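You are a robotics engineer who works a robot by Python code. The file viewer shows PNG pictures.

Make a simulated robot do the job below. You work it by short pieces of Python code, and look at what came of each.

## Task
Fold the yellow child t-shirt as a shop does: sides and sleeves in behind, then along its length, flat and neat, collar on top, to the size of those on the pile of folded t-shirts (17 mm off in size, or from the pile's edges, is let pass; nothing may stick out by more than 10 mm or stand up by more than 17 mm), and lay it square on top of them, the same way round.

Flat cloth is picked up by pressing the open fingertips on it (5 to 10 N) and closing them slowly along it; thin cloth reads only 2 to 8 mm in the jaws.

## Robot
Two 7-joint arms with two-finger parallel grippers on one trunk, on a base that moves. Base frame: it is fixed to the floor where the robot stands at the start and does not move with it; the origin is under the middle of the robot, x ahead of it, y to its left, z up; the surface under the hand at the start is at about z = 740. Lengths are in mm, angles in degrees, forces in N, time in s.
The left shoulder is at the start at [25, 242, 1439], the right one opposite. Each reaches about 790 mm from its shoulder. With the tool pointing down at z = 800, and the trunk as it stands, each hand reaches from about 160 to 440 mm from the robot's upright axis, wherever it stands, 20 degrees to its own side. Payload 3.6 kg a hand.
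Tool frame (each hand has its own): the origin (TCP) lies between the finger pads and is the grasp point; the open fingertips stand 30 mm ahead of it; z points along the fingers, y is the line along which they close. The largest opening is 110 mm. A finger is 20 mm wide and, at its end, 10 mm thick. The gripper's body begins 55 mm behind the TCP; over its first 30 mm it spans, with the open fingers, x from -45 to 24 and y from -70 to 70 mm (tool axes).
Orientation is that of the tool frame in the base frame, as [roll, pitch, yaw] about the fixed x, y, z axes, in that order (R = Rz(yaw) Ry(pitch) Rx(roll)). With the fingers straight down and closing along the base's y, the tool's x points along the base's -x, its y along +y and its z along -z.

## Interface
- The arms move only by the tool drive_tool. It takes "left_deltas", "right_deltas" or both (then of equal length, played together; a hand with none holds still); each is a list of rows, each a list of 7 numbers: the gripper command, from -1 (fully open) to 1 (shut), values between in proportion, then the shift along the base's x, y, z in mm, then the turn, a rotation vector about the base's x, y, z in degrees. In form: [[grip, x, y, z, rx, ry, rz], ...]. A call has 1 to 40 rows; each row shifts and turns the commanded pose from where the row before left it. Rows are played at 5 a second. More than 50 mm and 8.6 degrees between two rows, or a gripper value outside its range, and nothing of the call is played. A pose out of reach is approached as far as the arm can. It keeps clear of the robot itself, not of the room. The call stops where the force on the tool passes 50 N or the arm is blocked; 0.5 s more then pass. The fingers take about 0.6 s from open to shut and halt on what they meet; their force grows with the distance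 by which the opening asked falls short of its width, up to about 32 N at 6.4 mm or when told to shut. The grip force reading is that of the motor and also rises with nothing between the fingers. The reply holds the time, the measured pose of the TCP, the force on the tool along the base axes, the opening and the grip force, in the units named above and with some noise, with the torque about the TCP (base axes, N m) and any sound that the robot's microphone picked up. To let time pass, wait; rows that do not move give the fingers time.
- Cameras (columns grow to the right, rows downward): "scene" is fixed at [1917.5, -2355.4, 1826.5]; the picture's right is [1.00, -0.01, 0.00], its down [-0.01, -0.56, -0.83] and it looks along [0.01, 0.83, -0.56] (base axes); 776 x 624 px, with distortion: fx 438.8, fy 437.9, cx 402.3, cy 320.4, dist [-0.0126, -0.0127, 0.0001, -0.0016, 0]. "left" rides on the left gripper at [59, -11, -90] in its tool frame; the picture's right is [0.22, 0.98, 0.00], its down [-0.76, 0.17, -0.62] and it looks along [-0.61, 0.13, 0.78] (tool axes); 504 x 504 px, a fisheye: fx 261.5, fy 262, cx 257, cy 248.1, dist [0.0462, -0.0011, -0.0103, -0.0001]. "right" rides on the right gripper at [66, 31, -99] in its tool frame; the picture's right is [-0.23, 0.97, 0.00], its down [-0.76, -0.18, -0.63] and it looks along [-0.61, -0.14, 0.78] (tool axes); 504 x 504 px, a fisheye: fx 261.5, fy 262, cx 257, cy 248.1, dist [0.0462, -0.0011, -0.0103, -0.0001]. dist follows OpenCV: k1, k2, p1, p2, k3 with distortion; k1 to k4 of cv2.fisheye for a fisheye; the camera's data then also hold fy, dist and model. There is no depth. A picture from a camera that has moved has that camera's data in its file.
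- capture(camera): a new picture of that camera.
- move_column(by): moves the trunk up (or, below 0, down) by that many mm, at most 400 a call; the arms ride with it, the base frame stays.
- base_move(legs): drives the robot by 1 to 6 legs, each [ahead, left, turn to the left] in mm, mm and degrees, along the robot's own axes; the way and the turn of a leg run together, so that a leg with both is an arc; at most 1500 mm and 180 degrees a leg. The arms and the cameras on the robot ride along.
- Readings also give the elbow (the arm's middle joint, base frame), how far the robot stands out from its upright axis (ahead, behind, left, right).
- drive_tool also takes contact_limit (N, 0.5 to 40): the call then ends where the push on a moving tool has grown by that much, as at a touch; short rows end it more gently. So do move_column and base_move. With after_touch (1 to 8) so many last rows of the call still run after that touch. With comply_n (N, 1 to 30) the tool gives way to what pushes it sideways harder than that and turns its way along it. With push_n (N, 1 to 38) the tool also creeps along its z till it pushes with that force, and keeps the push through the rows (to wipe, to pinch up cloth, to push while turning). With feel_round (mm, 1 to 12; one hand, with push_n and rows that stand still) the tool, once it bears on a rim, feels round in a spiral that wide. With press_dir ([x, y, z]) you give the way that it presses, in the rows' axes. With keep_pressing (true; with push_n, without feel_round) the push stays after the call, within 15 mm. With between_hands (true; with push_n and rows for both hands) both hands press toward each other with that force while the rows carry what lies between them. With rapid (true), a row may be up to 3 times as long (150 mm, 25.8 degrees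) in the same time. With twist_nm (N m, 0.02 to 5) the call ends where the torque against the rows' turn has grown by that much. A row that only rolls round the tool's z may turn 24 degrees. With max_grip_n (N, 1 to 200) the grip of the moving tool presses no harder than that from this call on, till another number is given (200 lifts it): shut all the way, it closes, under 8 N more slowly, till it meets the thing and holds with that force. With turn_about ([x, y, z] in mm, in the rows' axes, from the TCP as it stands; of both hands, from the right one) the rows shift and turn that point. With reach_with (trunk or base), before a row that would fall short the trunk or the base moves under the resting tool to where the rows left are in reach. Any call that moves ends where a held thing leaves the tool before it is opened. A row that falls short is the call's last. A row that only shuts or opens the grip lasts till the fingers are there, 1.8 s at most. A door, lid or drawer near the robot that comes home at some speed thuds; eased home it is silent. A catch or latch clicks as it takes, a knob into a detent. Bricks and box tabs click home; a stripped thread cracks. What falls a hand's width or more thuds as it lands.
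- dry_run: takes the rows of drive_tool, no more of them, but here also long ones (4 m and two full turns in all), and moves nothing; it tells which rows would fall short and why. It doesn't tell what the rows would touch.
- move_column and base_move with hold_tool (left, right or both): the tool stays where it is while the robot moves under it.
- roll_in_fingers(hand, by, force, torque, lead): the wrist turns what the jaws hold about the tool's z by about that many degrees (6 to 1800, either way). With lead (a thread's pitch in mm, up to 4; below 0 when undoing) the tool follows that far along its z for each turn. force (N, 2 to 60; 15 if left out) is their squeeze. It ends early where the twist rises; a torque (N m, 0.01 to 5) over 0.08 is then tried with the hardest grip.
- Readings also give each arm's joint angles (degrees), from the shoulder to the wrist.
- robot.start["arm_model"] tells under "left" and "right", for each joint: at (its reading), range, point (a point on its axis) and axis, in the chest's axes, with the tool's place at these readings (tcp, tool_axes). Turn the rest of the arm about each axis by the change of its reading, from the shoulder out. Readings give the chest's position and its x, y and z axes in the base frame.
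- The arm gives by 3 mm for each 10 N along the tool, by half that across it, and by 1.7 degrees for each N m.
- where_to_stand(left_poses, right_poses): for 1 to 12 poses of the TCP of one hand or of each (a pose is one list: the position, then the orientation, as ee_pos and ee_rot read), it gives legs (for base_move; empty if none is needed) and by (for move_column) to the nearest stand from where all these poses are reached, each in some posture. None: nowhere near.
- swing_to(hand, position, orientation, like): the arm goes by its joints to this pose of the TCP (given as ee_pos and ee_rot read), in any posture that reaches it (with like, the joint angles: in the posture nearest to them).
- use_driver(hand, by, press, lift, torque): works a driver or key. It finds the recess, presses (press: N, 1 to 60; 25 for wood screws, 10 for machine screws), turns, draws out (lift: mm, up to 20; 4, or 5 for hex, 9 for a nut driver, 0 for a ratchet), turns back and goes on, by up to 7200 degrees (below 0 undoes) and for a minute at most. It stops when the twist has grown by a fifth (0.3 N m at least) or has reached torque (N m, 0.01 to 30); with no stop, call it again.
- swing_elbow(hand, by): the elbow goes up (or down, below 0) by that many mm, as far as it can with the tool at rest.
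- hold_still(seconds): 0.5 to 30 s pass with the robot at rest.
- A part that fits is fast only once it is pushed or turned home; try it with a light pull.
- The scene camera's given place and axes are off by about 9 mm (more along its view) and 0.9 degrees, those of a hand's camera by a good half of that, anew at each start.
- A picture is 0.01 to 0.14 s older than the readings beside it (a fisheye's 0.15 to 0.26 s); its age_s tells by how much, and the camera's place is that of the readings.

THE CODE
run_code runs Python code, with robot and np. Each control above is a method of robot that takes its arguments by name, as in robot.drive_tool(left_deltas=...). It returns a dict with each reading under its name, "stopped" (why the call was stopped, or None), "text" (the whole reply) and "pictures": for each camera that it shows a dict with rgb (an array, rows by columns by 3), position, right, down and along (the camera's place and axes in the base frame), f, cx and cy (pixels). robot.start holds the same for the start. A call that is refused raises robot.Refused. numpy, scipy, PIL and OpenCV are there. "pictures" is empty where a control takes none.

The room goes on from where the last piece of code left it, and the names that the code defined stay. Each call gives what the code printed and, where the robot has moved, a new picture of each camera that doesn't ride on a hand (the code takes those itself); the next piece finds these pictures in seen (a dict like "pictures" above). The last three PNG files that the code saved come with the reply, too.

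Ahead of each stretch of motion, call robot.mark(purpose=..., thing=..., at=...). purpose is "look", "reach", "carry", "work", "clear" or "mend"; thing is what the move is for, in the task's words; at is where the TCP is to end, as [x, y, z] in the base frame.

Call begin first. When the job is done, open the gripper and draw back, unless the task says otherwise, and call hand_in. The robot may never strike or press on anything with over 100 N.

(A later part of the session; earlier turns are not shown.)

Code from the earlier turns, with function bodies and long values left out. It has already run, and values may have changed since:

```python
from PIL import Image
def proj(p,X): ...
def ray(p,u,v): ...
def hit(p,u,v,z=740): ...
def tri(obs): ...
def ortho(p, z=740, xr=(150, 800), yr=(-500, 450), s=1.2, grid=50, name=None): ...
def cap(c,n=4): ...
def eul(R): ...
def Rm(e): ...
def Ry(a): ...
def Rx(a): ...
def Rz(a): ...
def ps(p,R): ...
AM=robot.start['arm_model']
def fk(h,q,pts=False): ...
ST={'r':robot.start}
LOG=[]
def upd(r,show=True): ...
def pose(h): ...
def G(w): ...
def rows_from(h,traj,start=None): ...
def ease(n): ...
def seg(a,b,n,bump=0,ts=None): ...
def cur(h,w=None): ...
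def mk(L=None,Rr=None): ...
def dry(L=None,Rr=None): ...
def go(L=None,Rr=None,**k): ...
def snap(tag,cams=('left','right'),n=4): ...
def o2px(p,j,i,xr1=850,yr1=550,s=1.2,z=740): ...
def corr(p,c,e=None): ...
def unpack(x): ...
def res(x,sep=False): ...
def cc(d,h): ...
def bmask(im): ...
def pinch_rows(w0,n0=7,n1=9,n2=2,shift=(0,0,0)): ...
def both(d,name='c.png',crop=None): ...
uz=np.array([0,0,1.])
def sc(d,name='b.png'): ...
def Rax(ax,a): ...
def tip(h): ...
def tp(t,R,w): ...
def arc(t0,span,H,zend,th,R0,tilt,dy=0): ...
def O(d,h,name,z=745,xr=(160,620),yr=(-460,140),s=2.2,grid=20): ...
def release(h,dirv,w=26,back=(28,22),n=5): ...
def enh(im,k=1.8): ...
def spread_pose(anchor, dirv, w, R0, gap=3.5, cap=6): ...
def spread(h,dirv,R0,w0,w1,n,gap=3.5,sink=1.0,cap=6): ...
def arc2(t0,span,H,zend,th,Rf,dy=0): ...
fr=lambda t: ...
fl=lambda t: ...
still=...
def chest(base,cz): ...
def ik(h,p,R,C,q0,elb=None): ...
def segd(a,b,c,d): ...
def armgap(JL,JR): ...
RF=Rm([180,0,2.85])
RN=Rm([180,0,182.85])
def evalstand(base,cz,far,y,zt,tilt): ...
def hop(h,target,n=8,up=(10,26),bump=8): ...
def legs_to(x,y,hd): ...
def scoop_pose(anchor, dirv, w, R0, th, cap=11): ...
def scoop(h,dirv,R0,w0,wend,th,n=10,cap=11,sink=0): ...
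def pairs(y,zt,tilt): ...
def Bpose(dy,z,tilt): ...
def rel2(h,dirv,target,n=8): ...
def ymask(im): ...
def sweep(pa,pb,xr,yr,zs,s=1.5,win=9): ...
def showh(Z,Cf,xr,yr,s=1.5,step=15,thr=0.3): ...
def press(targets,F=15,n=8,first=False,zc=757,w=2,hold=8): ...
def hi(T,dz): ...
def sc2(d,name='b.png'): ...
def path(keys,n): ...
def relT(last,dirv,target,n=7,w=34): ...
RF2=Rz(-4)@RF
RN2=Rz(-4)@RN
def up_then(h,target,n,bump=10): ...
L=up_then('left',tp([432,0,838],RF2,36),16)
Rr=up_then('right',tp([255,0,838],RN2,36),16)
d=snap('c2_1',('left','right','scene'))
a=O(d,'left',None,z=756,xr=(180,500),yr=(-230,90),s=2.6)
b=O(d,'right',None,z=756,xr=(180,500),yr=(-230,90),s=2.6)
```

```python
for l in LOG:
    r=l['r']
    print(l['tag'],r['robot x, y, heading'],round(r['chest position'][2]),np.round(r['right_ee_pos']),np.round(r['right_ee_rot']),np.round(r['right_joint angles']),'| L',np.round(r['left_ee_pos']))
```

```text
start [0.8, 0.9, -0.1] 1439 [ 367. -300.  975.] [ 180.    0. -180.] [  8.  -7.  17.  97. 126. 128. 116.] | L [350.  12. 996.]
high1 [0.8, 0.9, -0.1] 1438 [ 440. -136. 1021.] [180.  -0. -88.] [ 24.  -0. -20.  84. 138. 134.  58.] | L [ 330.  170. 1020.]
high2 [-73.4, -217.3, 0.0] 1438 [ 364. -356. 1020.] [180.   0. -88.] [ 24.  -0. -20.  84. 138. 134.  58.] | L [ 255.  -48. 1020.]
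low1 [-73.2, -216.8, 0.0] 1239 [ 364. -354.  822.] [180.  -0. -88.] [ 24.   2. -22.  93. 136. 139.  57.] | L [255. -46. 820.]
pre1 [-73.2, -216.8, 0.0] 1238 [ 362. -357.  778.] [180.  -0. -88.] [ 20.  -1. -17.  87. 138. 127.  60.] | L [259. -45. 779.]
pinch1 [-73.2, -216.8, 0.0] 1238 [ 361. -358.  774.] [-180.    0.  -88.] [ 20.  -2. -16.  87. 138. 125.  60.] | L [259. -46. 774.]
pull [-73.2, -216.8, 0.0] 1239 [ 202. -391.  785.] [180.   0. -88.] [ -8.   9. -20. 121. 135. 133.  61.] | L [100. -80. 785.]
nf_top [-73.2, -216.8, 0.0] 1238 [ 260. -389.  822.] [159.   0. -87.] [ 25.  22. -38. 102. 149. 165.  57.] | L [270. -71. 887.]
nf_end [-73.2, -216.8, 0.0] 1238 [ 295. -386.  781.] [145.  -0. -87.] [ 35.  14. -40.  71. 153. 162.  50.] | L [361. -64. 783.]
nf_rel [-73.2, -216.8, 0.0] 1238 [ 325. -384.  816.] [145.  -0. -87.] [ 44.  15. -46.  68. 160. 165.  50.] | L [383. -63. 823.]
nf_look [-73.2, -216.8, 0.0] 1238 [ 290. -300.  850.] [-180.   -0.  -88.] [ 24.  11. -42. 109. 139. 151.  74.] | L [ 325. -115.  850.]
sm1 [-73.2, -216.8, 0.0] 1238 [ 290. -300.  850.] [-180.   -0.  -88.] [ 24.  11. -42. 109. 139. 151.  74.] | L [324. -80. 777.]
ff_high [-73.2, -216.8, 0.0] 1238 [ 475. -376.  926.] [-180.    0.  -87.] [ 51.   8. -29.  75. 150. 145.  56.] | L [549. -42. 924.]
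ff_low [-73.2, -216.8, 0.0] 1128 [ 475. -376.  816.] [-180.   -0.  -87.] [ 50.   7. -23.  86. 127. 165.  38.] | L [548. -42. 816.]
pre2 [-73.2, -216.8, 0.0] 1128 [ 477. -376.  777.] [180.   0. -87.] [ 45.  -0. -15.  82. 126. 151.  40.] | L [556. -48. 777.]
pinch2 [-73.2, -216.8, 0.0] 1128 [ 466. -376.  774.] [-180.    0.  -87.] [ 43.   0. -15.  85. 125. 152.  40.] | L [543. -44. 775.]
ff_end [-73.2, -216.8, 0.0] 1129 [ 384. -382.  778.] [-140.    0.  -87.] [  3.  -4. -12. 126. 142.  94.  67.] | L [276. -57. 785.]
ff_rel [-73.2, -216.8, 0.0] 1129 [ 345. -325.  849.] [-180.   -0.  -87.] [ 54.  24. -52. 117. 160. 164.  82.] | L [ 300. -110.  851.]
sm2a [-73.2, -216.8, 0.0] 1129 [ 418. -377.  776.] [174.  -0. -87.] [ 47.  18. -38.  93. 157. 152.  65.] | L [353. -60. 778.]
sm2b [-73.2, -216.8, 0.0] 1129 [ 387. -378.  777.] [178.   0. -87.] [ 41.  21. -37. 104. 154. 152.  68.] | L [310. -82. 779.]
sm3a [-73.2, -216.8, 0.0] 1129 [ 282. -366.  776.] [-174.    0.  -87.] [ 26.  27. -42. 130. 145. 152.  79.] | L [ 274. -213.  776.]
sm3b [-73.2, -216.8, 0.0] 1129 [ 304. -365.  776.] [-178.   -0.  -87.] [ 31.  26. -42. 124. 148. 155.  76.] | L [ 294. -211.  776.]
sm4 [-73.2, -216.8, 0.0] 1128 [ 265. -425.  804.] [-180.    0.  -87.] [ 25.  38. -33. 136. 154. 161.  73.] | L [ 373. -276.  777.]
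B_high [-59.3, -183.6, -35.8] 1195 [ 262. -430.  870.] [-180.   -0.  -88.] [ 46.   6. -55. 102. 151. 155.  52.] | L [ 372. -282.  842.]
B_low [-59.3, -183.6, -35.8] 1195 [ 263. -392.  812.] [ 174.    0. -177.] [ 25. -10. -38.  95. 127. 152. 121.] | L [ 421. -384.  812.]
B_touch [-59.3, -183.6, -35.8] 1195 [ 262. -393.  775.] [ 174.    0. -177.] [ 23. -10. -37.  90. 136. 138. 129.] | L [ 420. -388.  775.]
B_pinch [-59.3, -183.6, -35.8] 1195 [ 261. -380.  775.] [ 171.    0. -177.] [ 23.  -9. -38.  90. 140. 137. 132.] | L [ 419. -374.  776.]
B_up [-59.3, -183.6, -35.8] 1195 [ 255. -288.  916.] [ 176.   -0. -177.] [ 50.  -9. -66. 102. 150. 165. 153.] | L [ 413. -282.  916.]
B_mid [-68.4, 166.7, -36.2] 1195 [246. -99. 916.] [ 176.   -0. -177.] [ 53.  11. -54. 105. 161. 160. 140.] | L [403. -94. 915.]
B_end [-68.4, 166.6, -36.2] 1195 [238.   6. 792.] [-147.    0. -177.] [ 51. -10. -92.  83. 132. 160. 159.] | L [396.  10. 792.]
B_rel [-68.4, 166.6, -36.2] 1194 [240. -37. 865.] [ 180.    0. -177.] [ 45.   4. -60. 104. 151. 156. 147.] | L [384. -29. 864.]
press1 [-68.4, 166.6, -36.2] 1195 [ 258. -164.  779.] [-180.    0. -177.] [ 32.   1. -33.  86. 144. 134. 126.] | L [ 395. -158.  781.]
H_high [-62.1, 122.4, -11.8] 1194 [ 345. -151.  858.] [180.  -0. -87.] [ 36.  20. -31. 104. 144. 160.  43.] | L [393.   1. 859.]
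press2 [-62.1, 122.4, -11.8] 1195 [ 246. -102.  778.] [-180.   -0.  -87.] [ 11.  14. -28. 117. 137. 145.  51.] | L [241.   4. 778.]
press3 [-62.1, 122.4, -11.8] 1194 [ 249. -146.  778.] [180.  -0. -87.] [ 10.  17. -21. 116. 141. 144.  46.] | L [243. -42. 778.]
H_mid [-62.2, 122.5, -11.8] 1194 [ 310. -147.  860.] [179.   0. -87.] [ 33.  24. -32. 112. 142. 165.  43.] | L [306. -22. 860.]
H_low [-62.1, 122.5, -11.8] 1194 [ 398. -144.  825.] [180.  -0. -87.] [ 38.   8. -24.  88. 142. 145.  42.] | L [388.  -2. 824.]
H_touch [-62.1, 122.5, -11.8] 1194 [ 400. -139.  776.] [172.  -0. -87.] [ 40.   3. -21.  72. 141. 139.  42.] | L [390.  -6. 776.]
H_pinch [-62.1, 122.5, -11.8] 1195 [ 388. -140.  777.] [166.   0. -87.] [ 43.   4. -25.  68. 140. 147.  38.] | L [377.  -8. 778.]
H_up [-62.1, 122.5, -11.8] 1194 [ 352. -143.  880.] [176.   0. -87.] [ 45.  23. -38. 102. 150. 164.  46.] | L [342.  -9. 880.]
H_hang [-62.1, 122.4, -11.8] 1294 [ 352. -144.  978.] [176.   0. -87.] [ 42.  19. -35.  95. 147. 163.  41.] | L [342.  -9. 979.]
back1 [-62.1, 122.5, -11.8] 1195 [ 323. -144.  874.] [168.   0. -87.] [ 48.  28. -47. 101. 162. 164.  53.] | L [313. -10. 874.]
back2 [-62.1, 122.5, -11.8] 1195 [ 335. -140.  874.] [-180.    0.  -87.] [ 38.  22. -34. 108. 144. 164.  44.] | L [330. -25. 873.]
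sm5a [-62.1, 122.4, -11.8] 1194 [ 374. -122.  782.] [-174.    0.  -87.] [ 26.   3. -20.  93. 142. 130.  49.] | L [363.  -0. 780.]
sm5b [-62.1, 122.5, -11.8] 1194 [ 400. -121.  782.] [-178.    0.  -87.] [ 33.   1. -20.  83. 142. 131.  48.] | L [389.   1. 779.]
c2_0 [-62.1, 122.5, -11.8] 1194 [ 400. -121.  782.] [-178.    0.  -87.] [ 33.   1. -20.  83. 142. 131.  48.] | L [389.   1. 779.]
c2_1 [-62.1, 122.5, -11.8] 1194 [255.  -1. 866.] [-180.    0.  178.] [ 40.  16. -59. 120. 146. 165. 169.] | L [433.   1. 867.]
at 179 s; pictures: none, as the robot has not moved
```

```python
RF2=Rz(-4)@RF;RN2=Rz(-2)@RN
L=seg(cur('left'),tp([440,-4,788],RF2,30),5);Rr=seg(cur('right'),tp([241,20,788],RN2,36),5)
dry(L,Rr)
robot.mark(purpose='mend',thing='hem corners of the yellow t-shirt, whose near flap rolled out',at=[float(v) for v in L[-1][0]])
go(L,Rr)
r=upd(robot.base_move(legs=legs_to(-66,120,-36),hold_tool='both'))
d=snap('c2_2',('left','right','scene'))
both(d,'c.png'); sc2(d,'b.png')
a=O(d,'left',None,z=756,xr=(340,500),yr=(-90,70),s=5,grid=10);b=O(d,'right',None,z=750,xr=(180,340),yr=(-90,70),s=5,grid=10)
Image.fromarray(np.hstack([np.array(a),np.array(b)])).save('a.png')
```

```text
every row is in reach
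stopped: None
left [440.   -4.5 817.9] [-179.7    0.3   -1.2] F [-0.6 -0.1  0. ] w 30.5 gf 0.1 q [ 73.  -1. -84.  59.  96. -99. -79.]
right [240.8  20.9 818.7] [ 179.7   -0.4 -179. ] F [ 0.2  0.5 -0.1] w 36.1 gf 0.0 q [ 28.  11. -55. 116. 137. 157. 164.]
base [-62.1, 122.5, -11.8] chest [-11.6, 112.9, 1194.7] t 180.6
stopped: None
left [439.2  -4.7 817.9] [-179.7    0.1   -1.3] F [-0.2  0.3  0.2] w 30.5 gf 0.1 q [ 69.  39. -83.  94.  96. -97. -60.]
right [241.4  19.7 818.6] [ 179.8   -0.3 -178.9] F [ 0.5  0.1 -0.3] w 36.1 gf 0.0 q [ 32. -11. -64.  94. 138. 149. 152.]
base [-66.9, 120.8, -36.0] chest [-24.1, 91.0, 1194.1] t 184.6
at 185 s; pictures: scene, c.png, b.png, a.png
```

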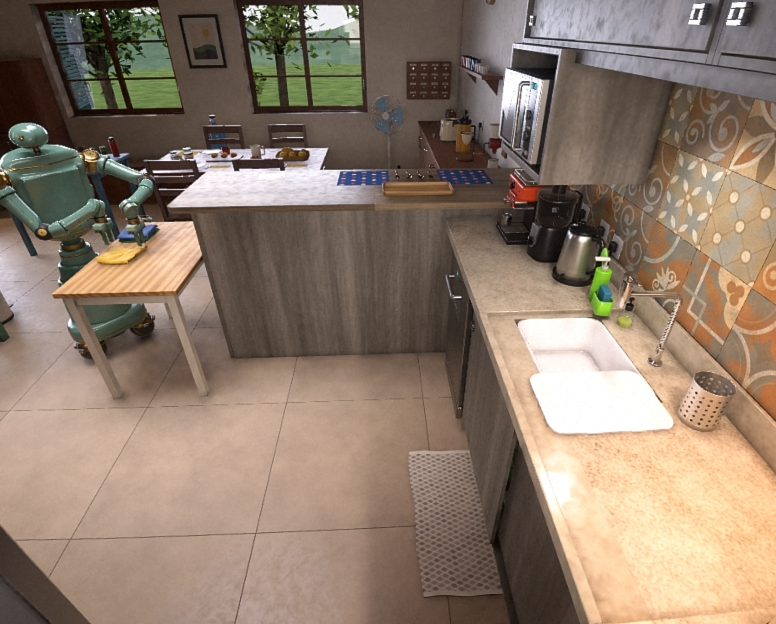

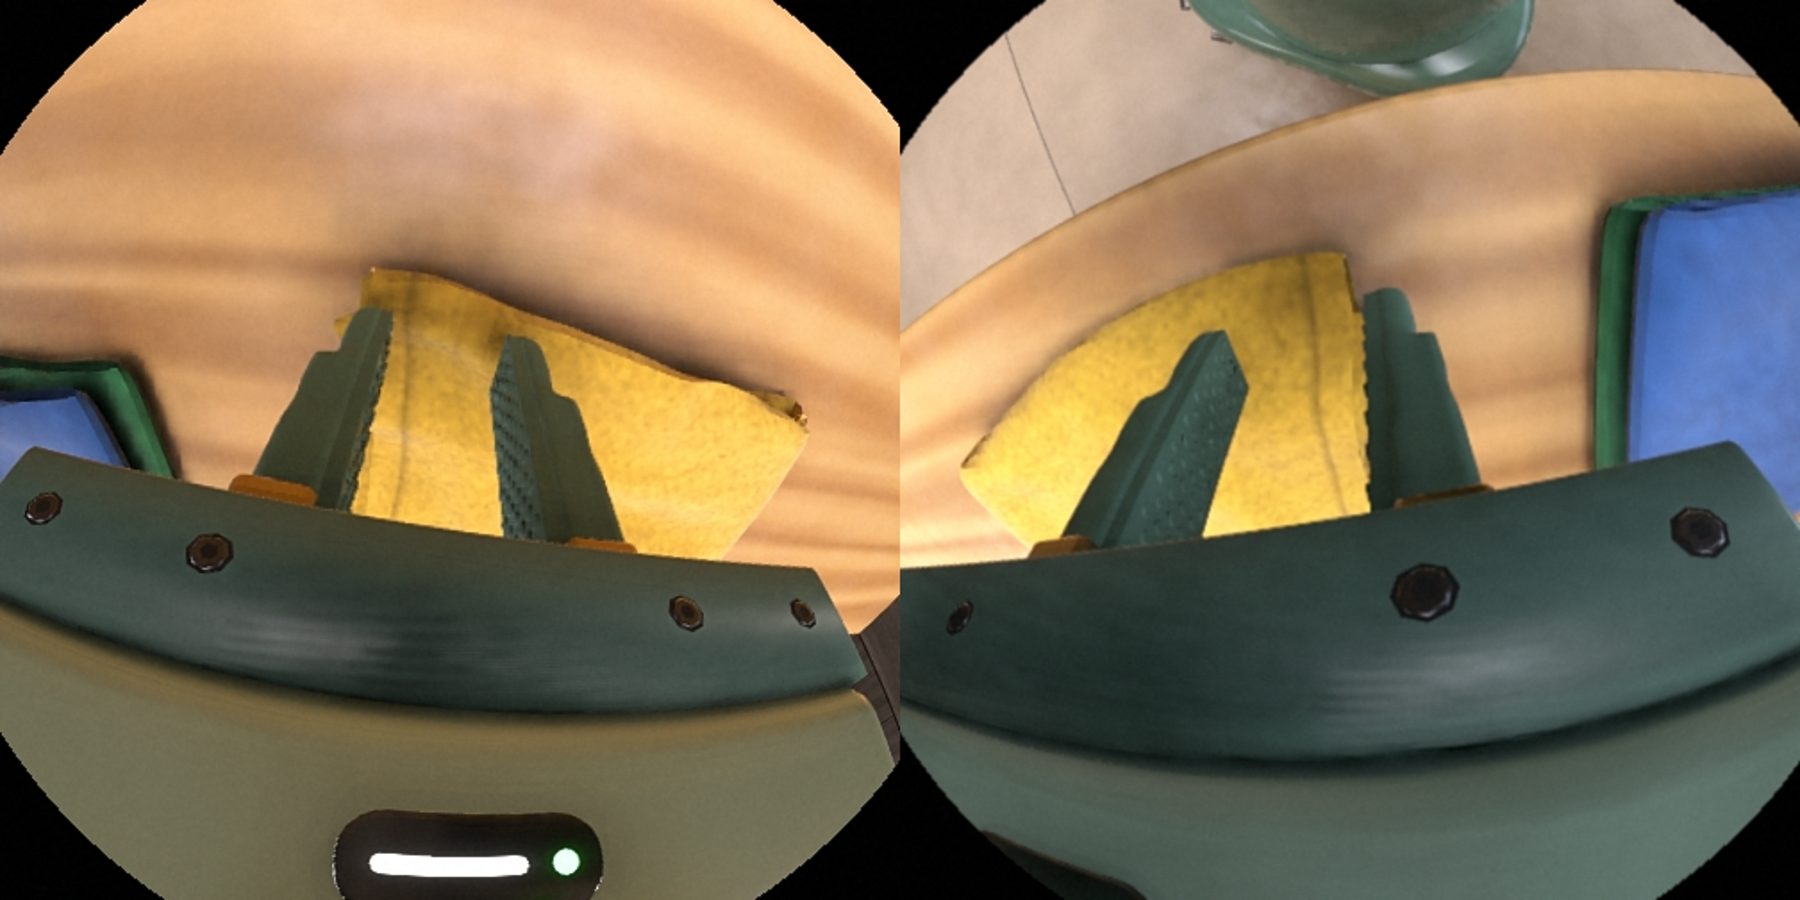

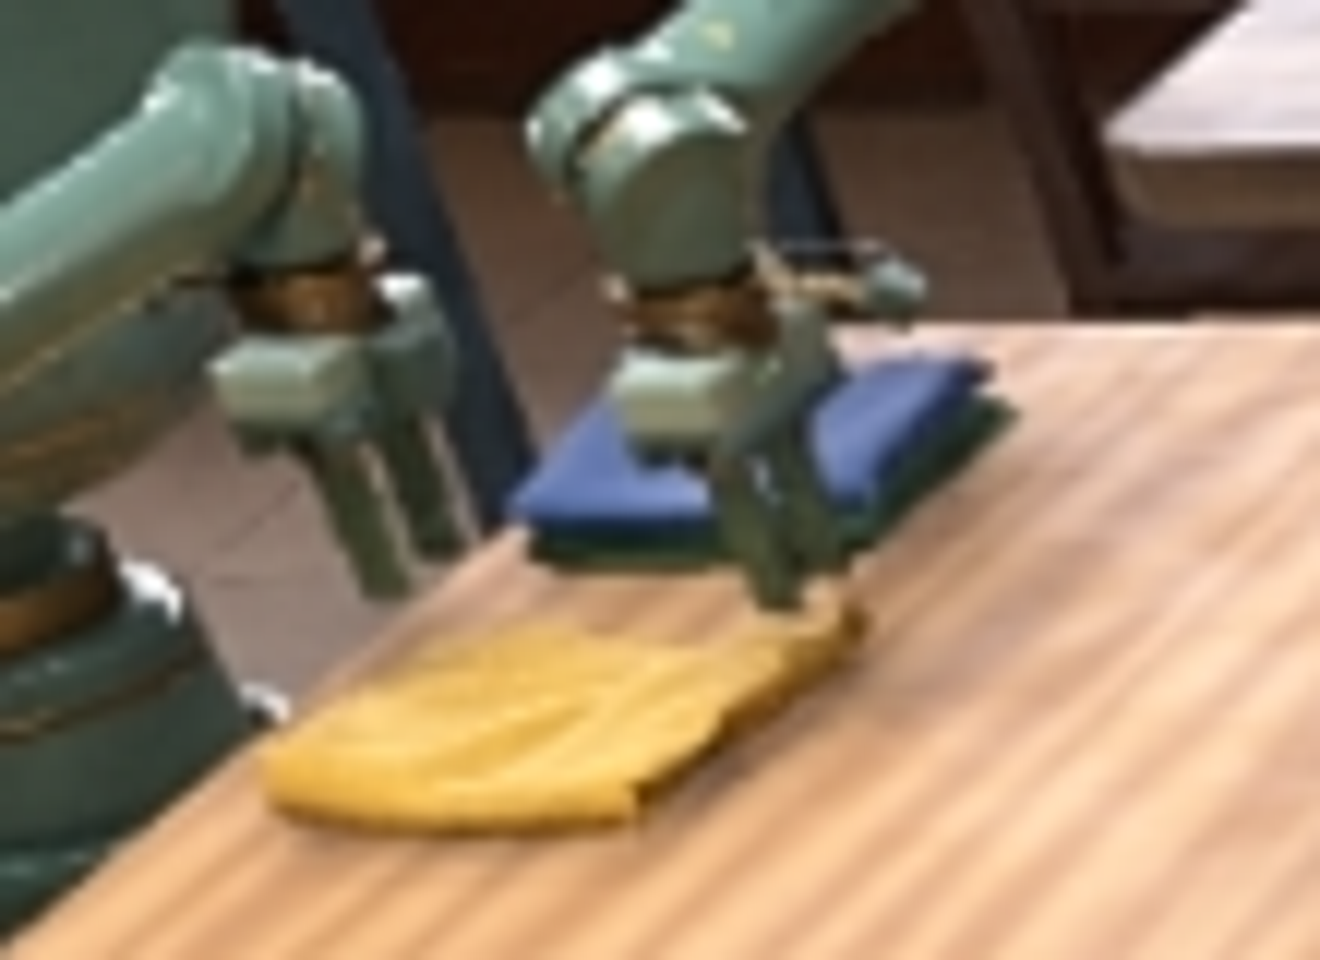

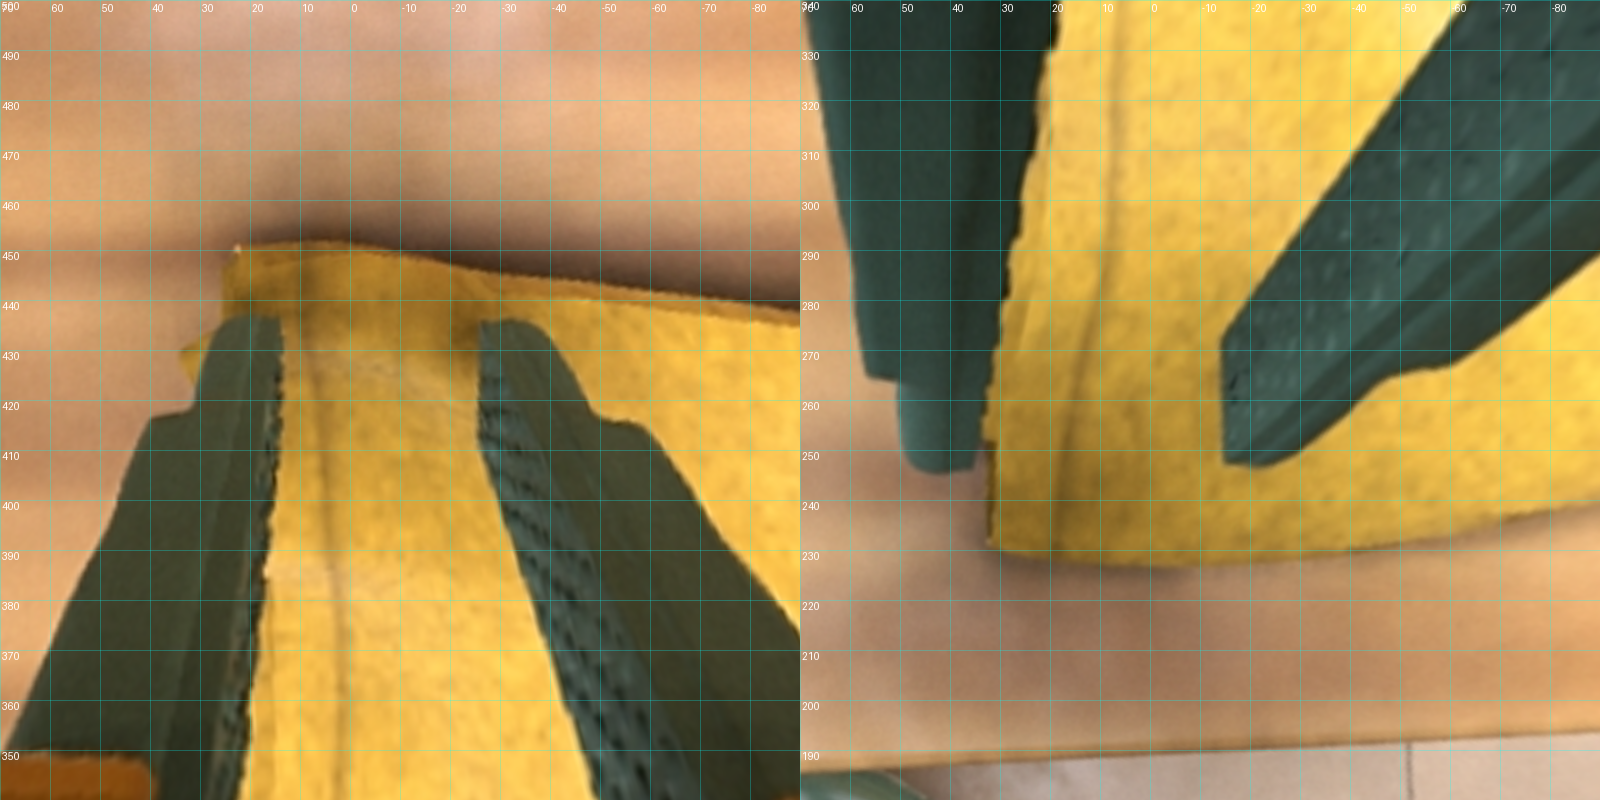

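```python
dy_=RN2@np.array([0,1.,0]);dy_=dy_*np.sign(dy_[1]);dF=RF2@np.array([0,1.,0]);dF=dF*np.sign(dF[1])
TL=tp([441.5,-2,752],RF2,30);TR=scoop_pose([241.5,1.5,748.5],dy_,36,RN2,3.5)
L=seg(cur('left'),hi(TL,8),4)+[hi(TL,3),TL];Rr=seg(cur('right'),hi(TR,8),4)+[hi(TR,3),TR]
dry(L,Rr)
robot.mark(purpose='mend',thing='hem corners of the yellow t-shirt, to open the hem half',at=[float(v) for v in TL[0]])
go(L,Rr)
upd(robot.drive_tool(left_deltas=still(30,5),right_deltas=still(36,5),push_n=7))
print(tip('left'),tip('right'))
d=snap('c2_3',('left','right'))
both(d,'c.png',crop=(90,330,90,420))
```

```text
every row is in reach
stopped: None
left [441.7  -2.3 782.2] [-179.8    0.1   -1.3] F [-0.2 -0.4  2.2] w 30.5 gf 0.2 q [ 65.  37. -83.  89.  91. -92. -64.]
right [240.8  21.3 777.4] [-175.5   -0.1 -179. ] F [0.7 0.3 0. ] w 36.1 gf 0.0 q [ 31. -11. -68.  87. 142. 137. 162.]
base [-66.9, 120.8, -36.0] chest [-24.4, 90.7, 1194.3] t 186.0
stopped: None
left [442.   -2.6 780.2] [179.9   0.   -1.4] F [-0.9  0.3  6.4] w 30.2 gf 0.1 q [ 65.  37. -82.  89.  91. -92. -65.]
right [241.3  21.2 774.8] [-175.6    0.3 -179. ] F [ 0.9 -1.2  7.5] w 36.1 gf 0.1 q [ 31. -11. -67.  86. 142. 136. 162.]
base [-66.9, 120.8, -36.0] chest [-25.0, 90.8, 1194.7] t 187.4
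[442.   -2.7 750.2] [241.5  18.9 744.9]
at 187 s; pictures: scene, c.png
```

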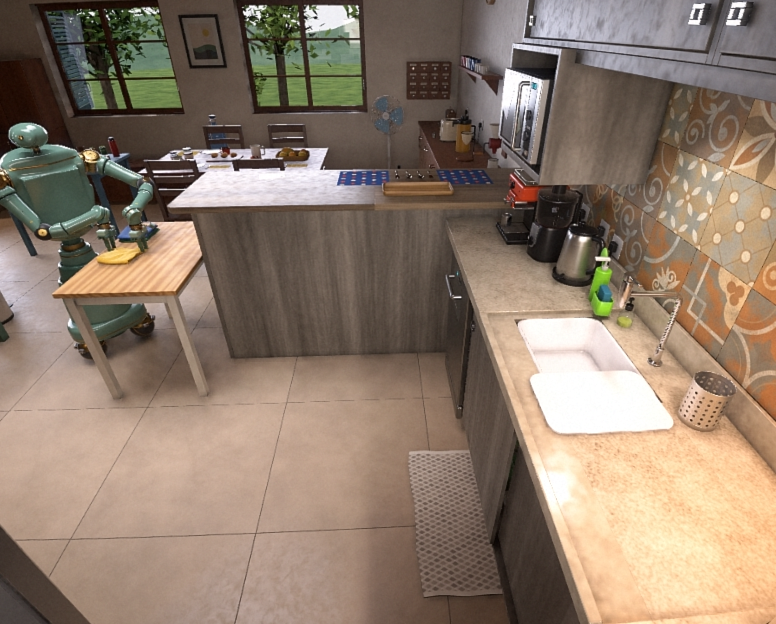

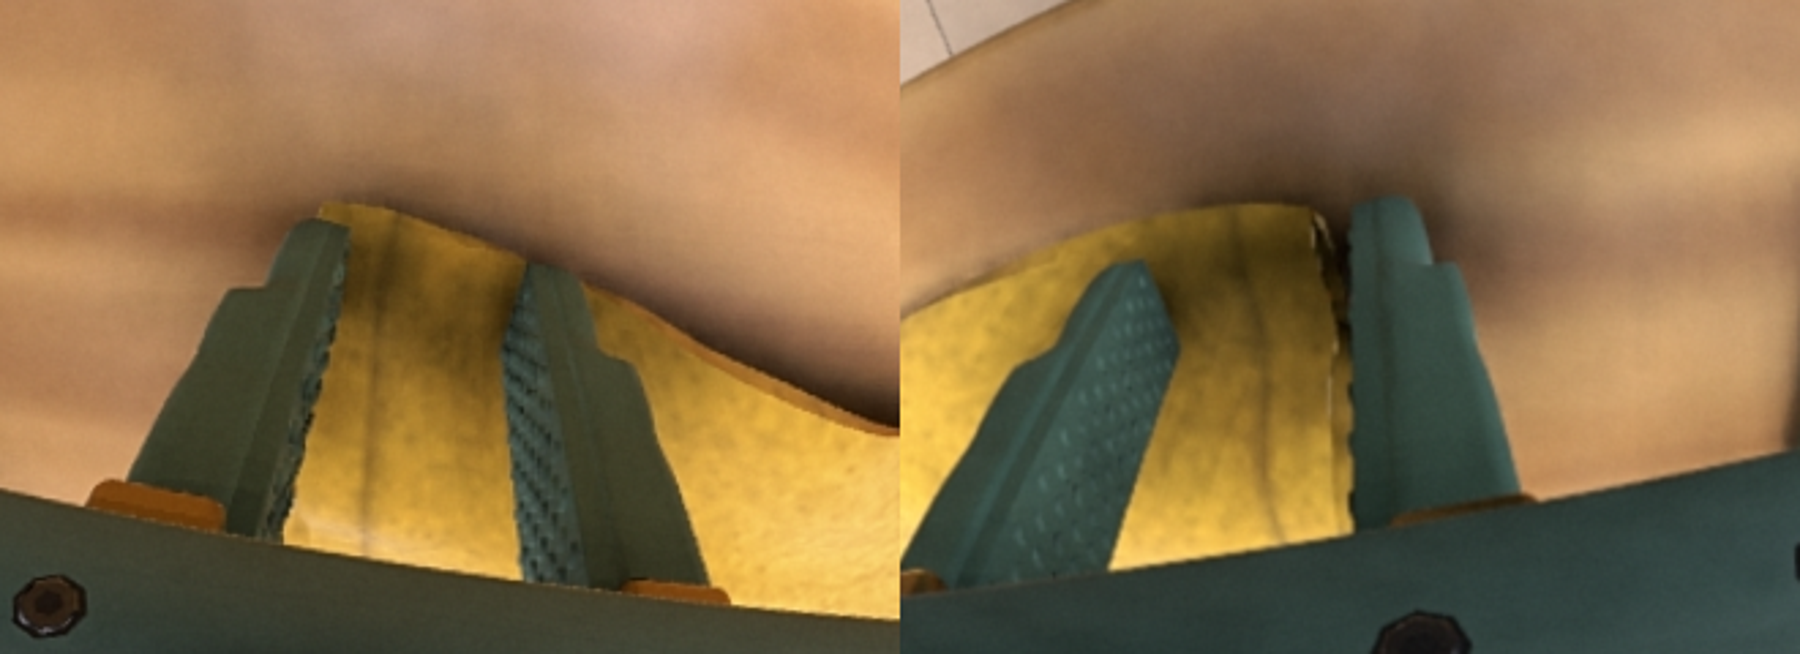

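```python
Rr=scoop('right',dy_,RN2,36,4,3.5,n=10)
p,R=pose('left');n=len(Rr)
ws=[30]+list(np.linspace(30,0,11)[1:]+2)+[0,0,0]
L=[(p+dF*9*min(1,i/10)-uz*0.4*min(1,i/3),R,ws[i]) for i in range(n)]
robot.mark(purpose='mend',thing='hem corners of the yellow t-shirt, to open the hem half',at=[float(v) for v in L[-1][0]])
go(L,Rr)
d=snap('c2_4',('left','right'))
both(d,'c.png',crop=(90,330,90,420))
```

```text
stopped: None
left [442.    6.3 779.8] [179.8   0.1  -1.2] F [-0.7 -1.5  5.6] w 2.8 gf 14.9 q [ 64.  39. -82.  90.  90. -91. -65.]
right [240.8  10.  775. ] [-169.     0.  -179.2] F [1.4 1.2 5.9] w 3.9 gf 12.3 q [ 34. -11. -71.  85. 137. 141. 161.]
base [-66.9, 120.8, -36.0] chest [-24.9, 90.8, 1194.6] t 200.2
at 200 s; pictures: scene, c.png
```

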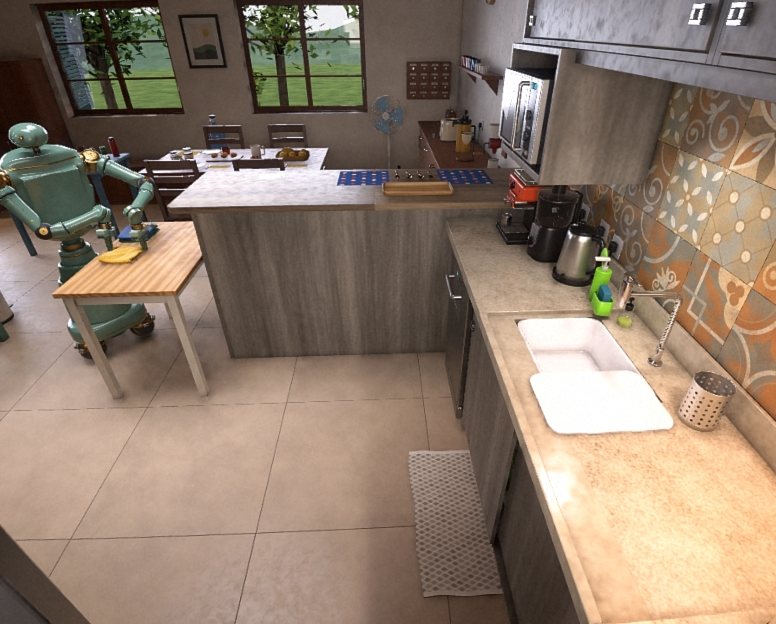

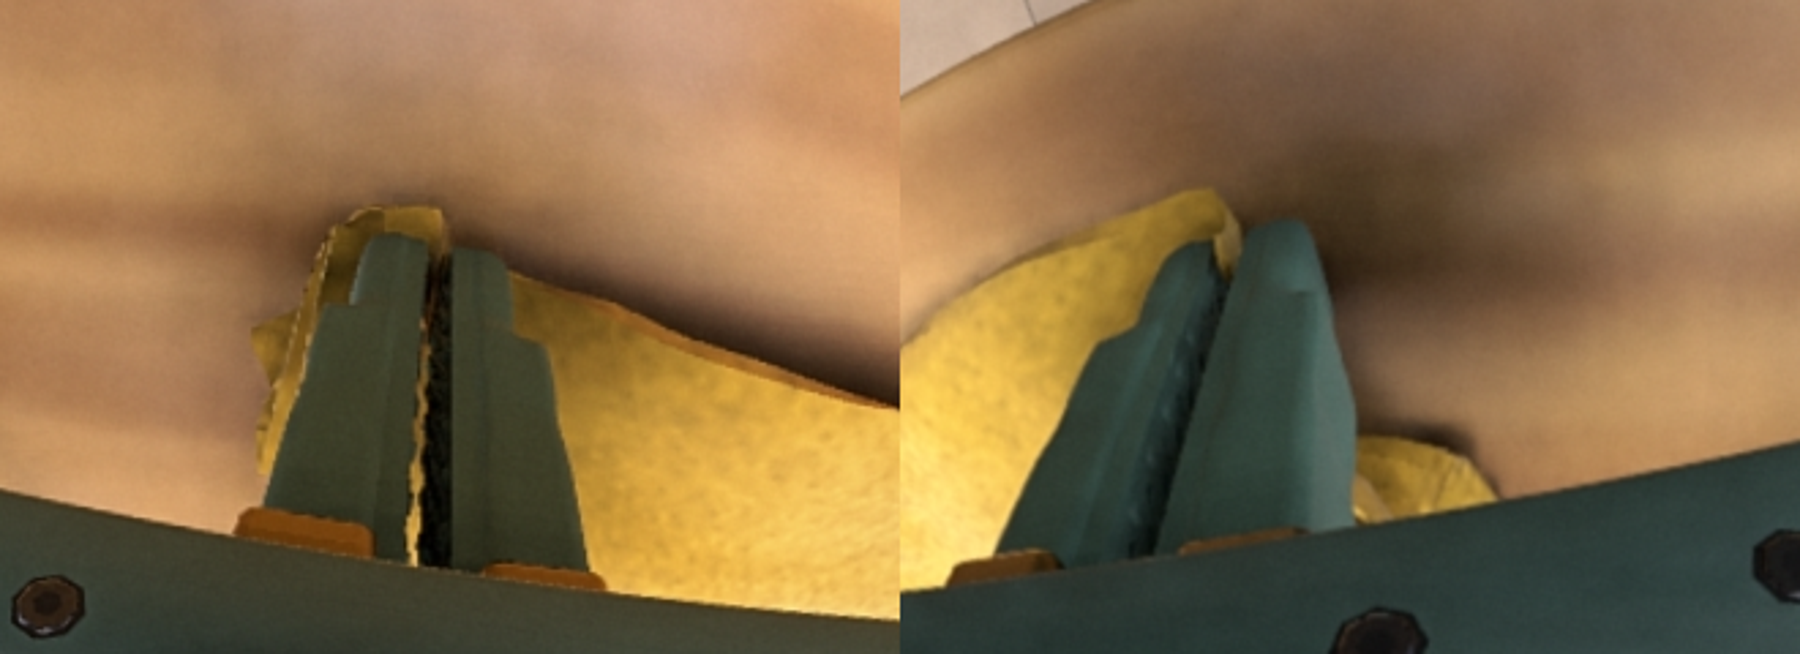

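```python
tl,tr=tip('left'),tip('right');print(tl,tr)
L=seg(cur('left',0),tp([440.5,-6,795],RF2,0),6);Rr=seg(cur('right',0),tp([241,-3,795],Rax([1,0,0],3)@RN2,0),6)
dry(L,Rr)
robot.mark(purpose='mend',thing='hem half of the yellow t-shirt, opened again',at=[float(v) for v in L[-1][0]])
go(L,Rr)
d=snap('c2_5',('left','right','scene'))
both(d,'c.png'); sc2(d,'b.png')
```

```text
[441.9   6.2 749.8] [240.9   4.3 745.6]
every row is in reach
stopped: None
left [440.7  -5.5 822.6] [-179.9    0.1   -1.2] F [-0.3  0.1 -0.2] w 2.8 gf 14.5 q [ 69.  39. -82.  94.  97. -97. -60.]
right [241.   -6.7 823.1] [ 177.3   -0.1 -179. ] F [0.4 0.1 0.2] w 3.6 gf 11.6 q [ 32.  -8. -59.  97. 138. 151. 147.]
base [-66.9, 120.8, -36.0] chest [-23.9, 90.6, 1194.0] t 201.9
at 203 s; pictures: scene, c.png, b.png
```

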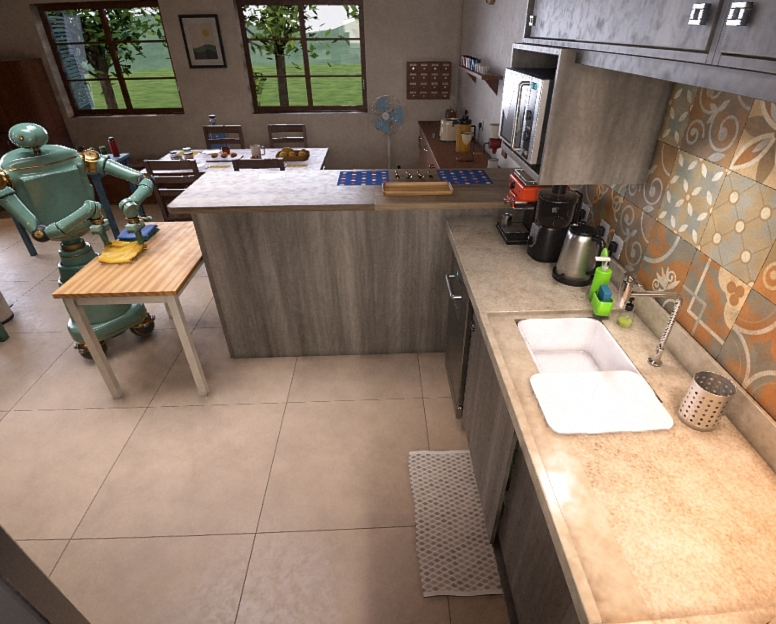

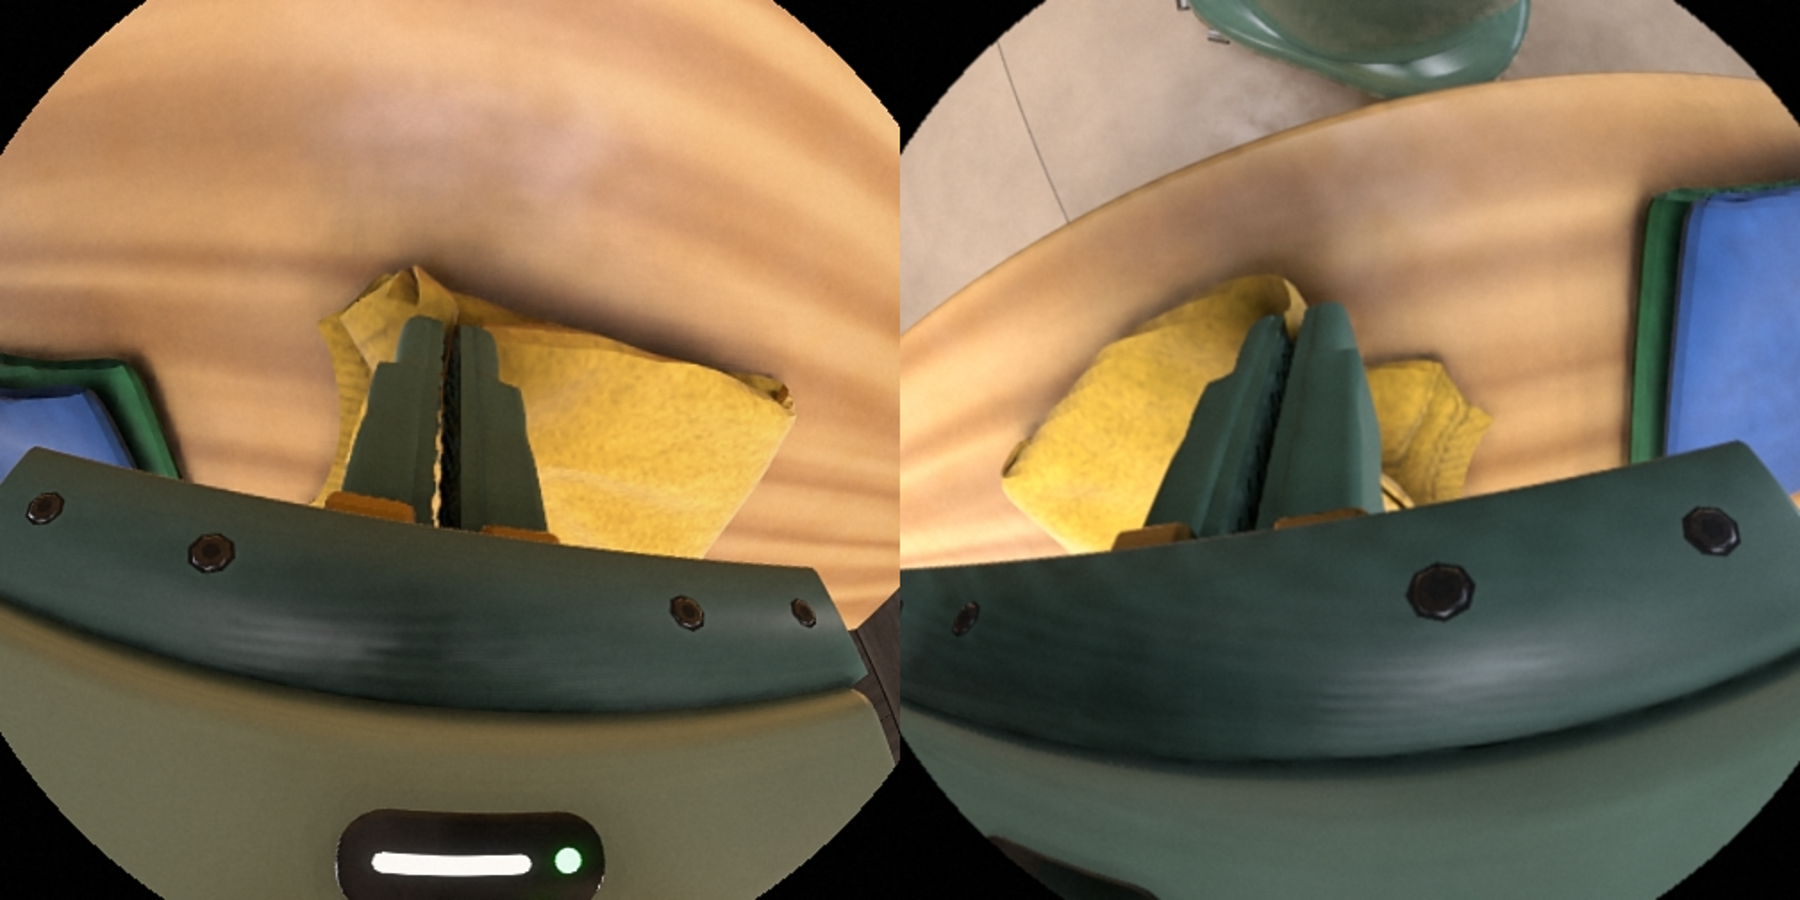

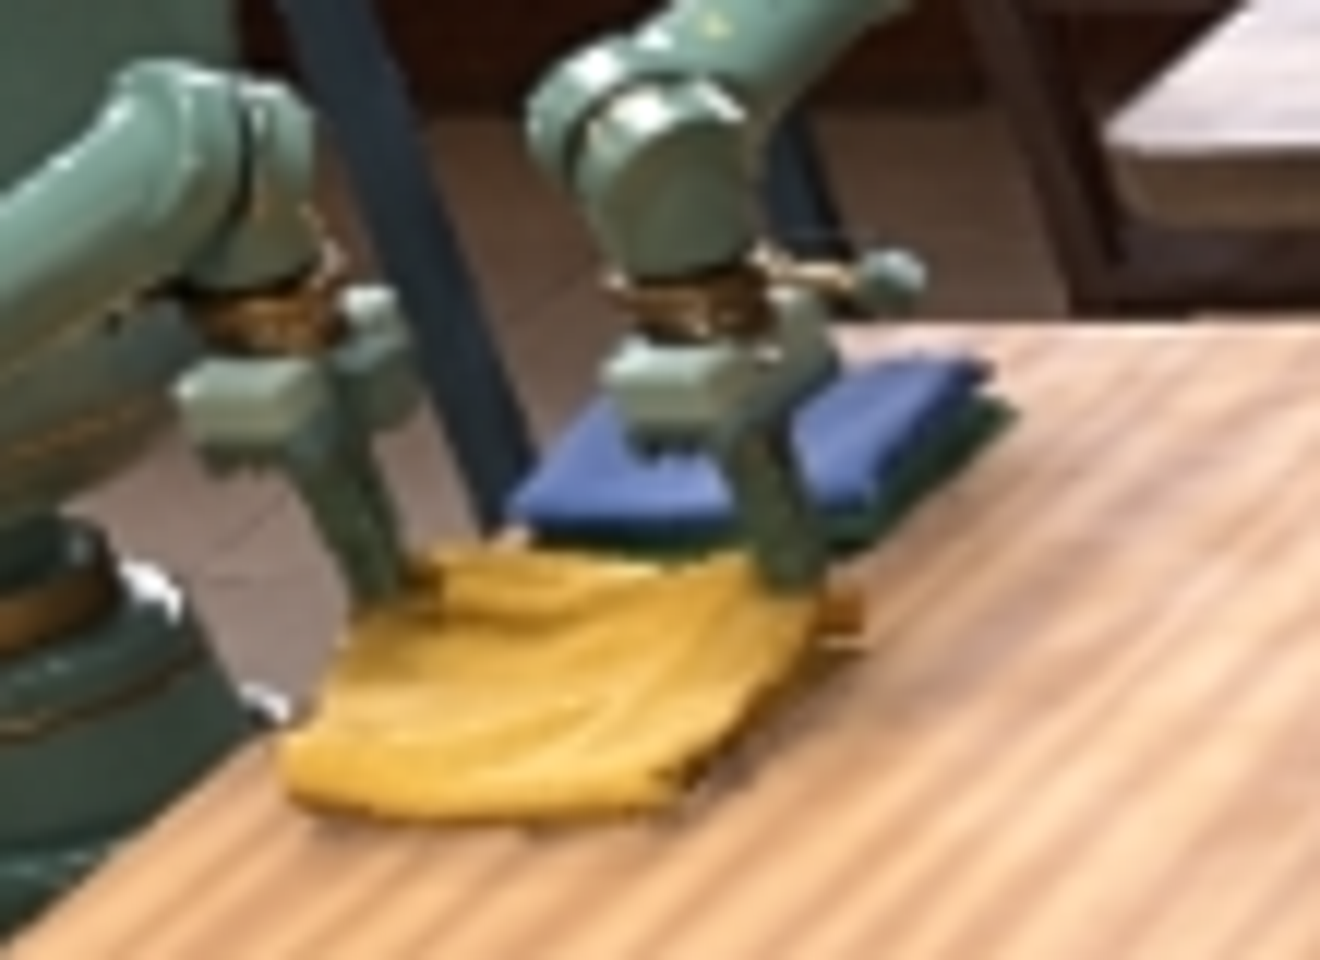

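```python
L=seg(cur('left',0),tp([437,-62,880],Rax([1,0,0],3)@RF2,0),8,bump=8);Rr=seg(cur('right',0),tp([238,-56,880],Rax([1,0,0],4)@RN2,0),8,bump=8)
dry(L,Rr)
robot.mark(purpose='mend',thing='hem half of the yellow t-shirt, opened again',at=[float(v) for v in L[-1][0]])
go(L,Rr)
d=snap('c2_6',('left','right','scene'))
both(d,'c.png'); sc2(d,'b.png')
```

```text
every row is in reach
stopped: None
left [436.8 -63.7 910.6] [-176.8    0.    -1.2] F [-0.4  0.3 -0.2] w 2.8 gf 14.6 q [  82.   29.  -84.   89.  113. -111.  -50.]
right [238.8 -57.5 910.1] [ 176.    -0.3 -179.5] F [ 0.9  0.3 -0.3] w 3.6 gf 11.5 q [ 50.   2. -61. 107. 153. 165. 150.]
base [-66.9, 120.8, -36.0] chest [-24.0, 90.6, 1194.0] t 206.0
at 206 s; pictures: scene, c.png, b.png
```

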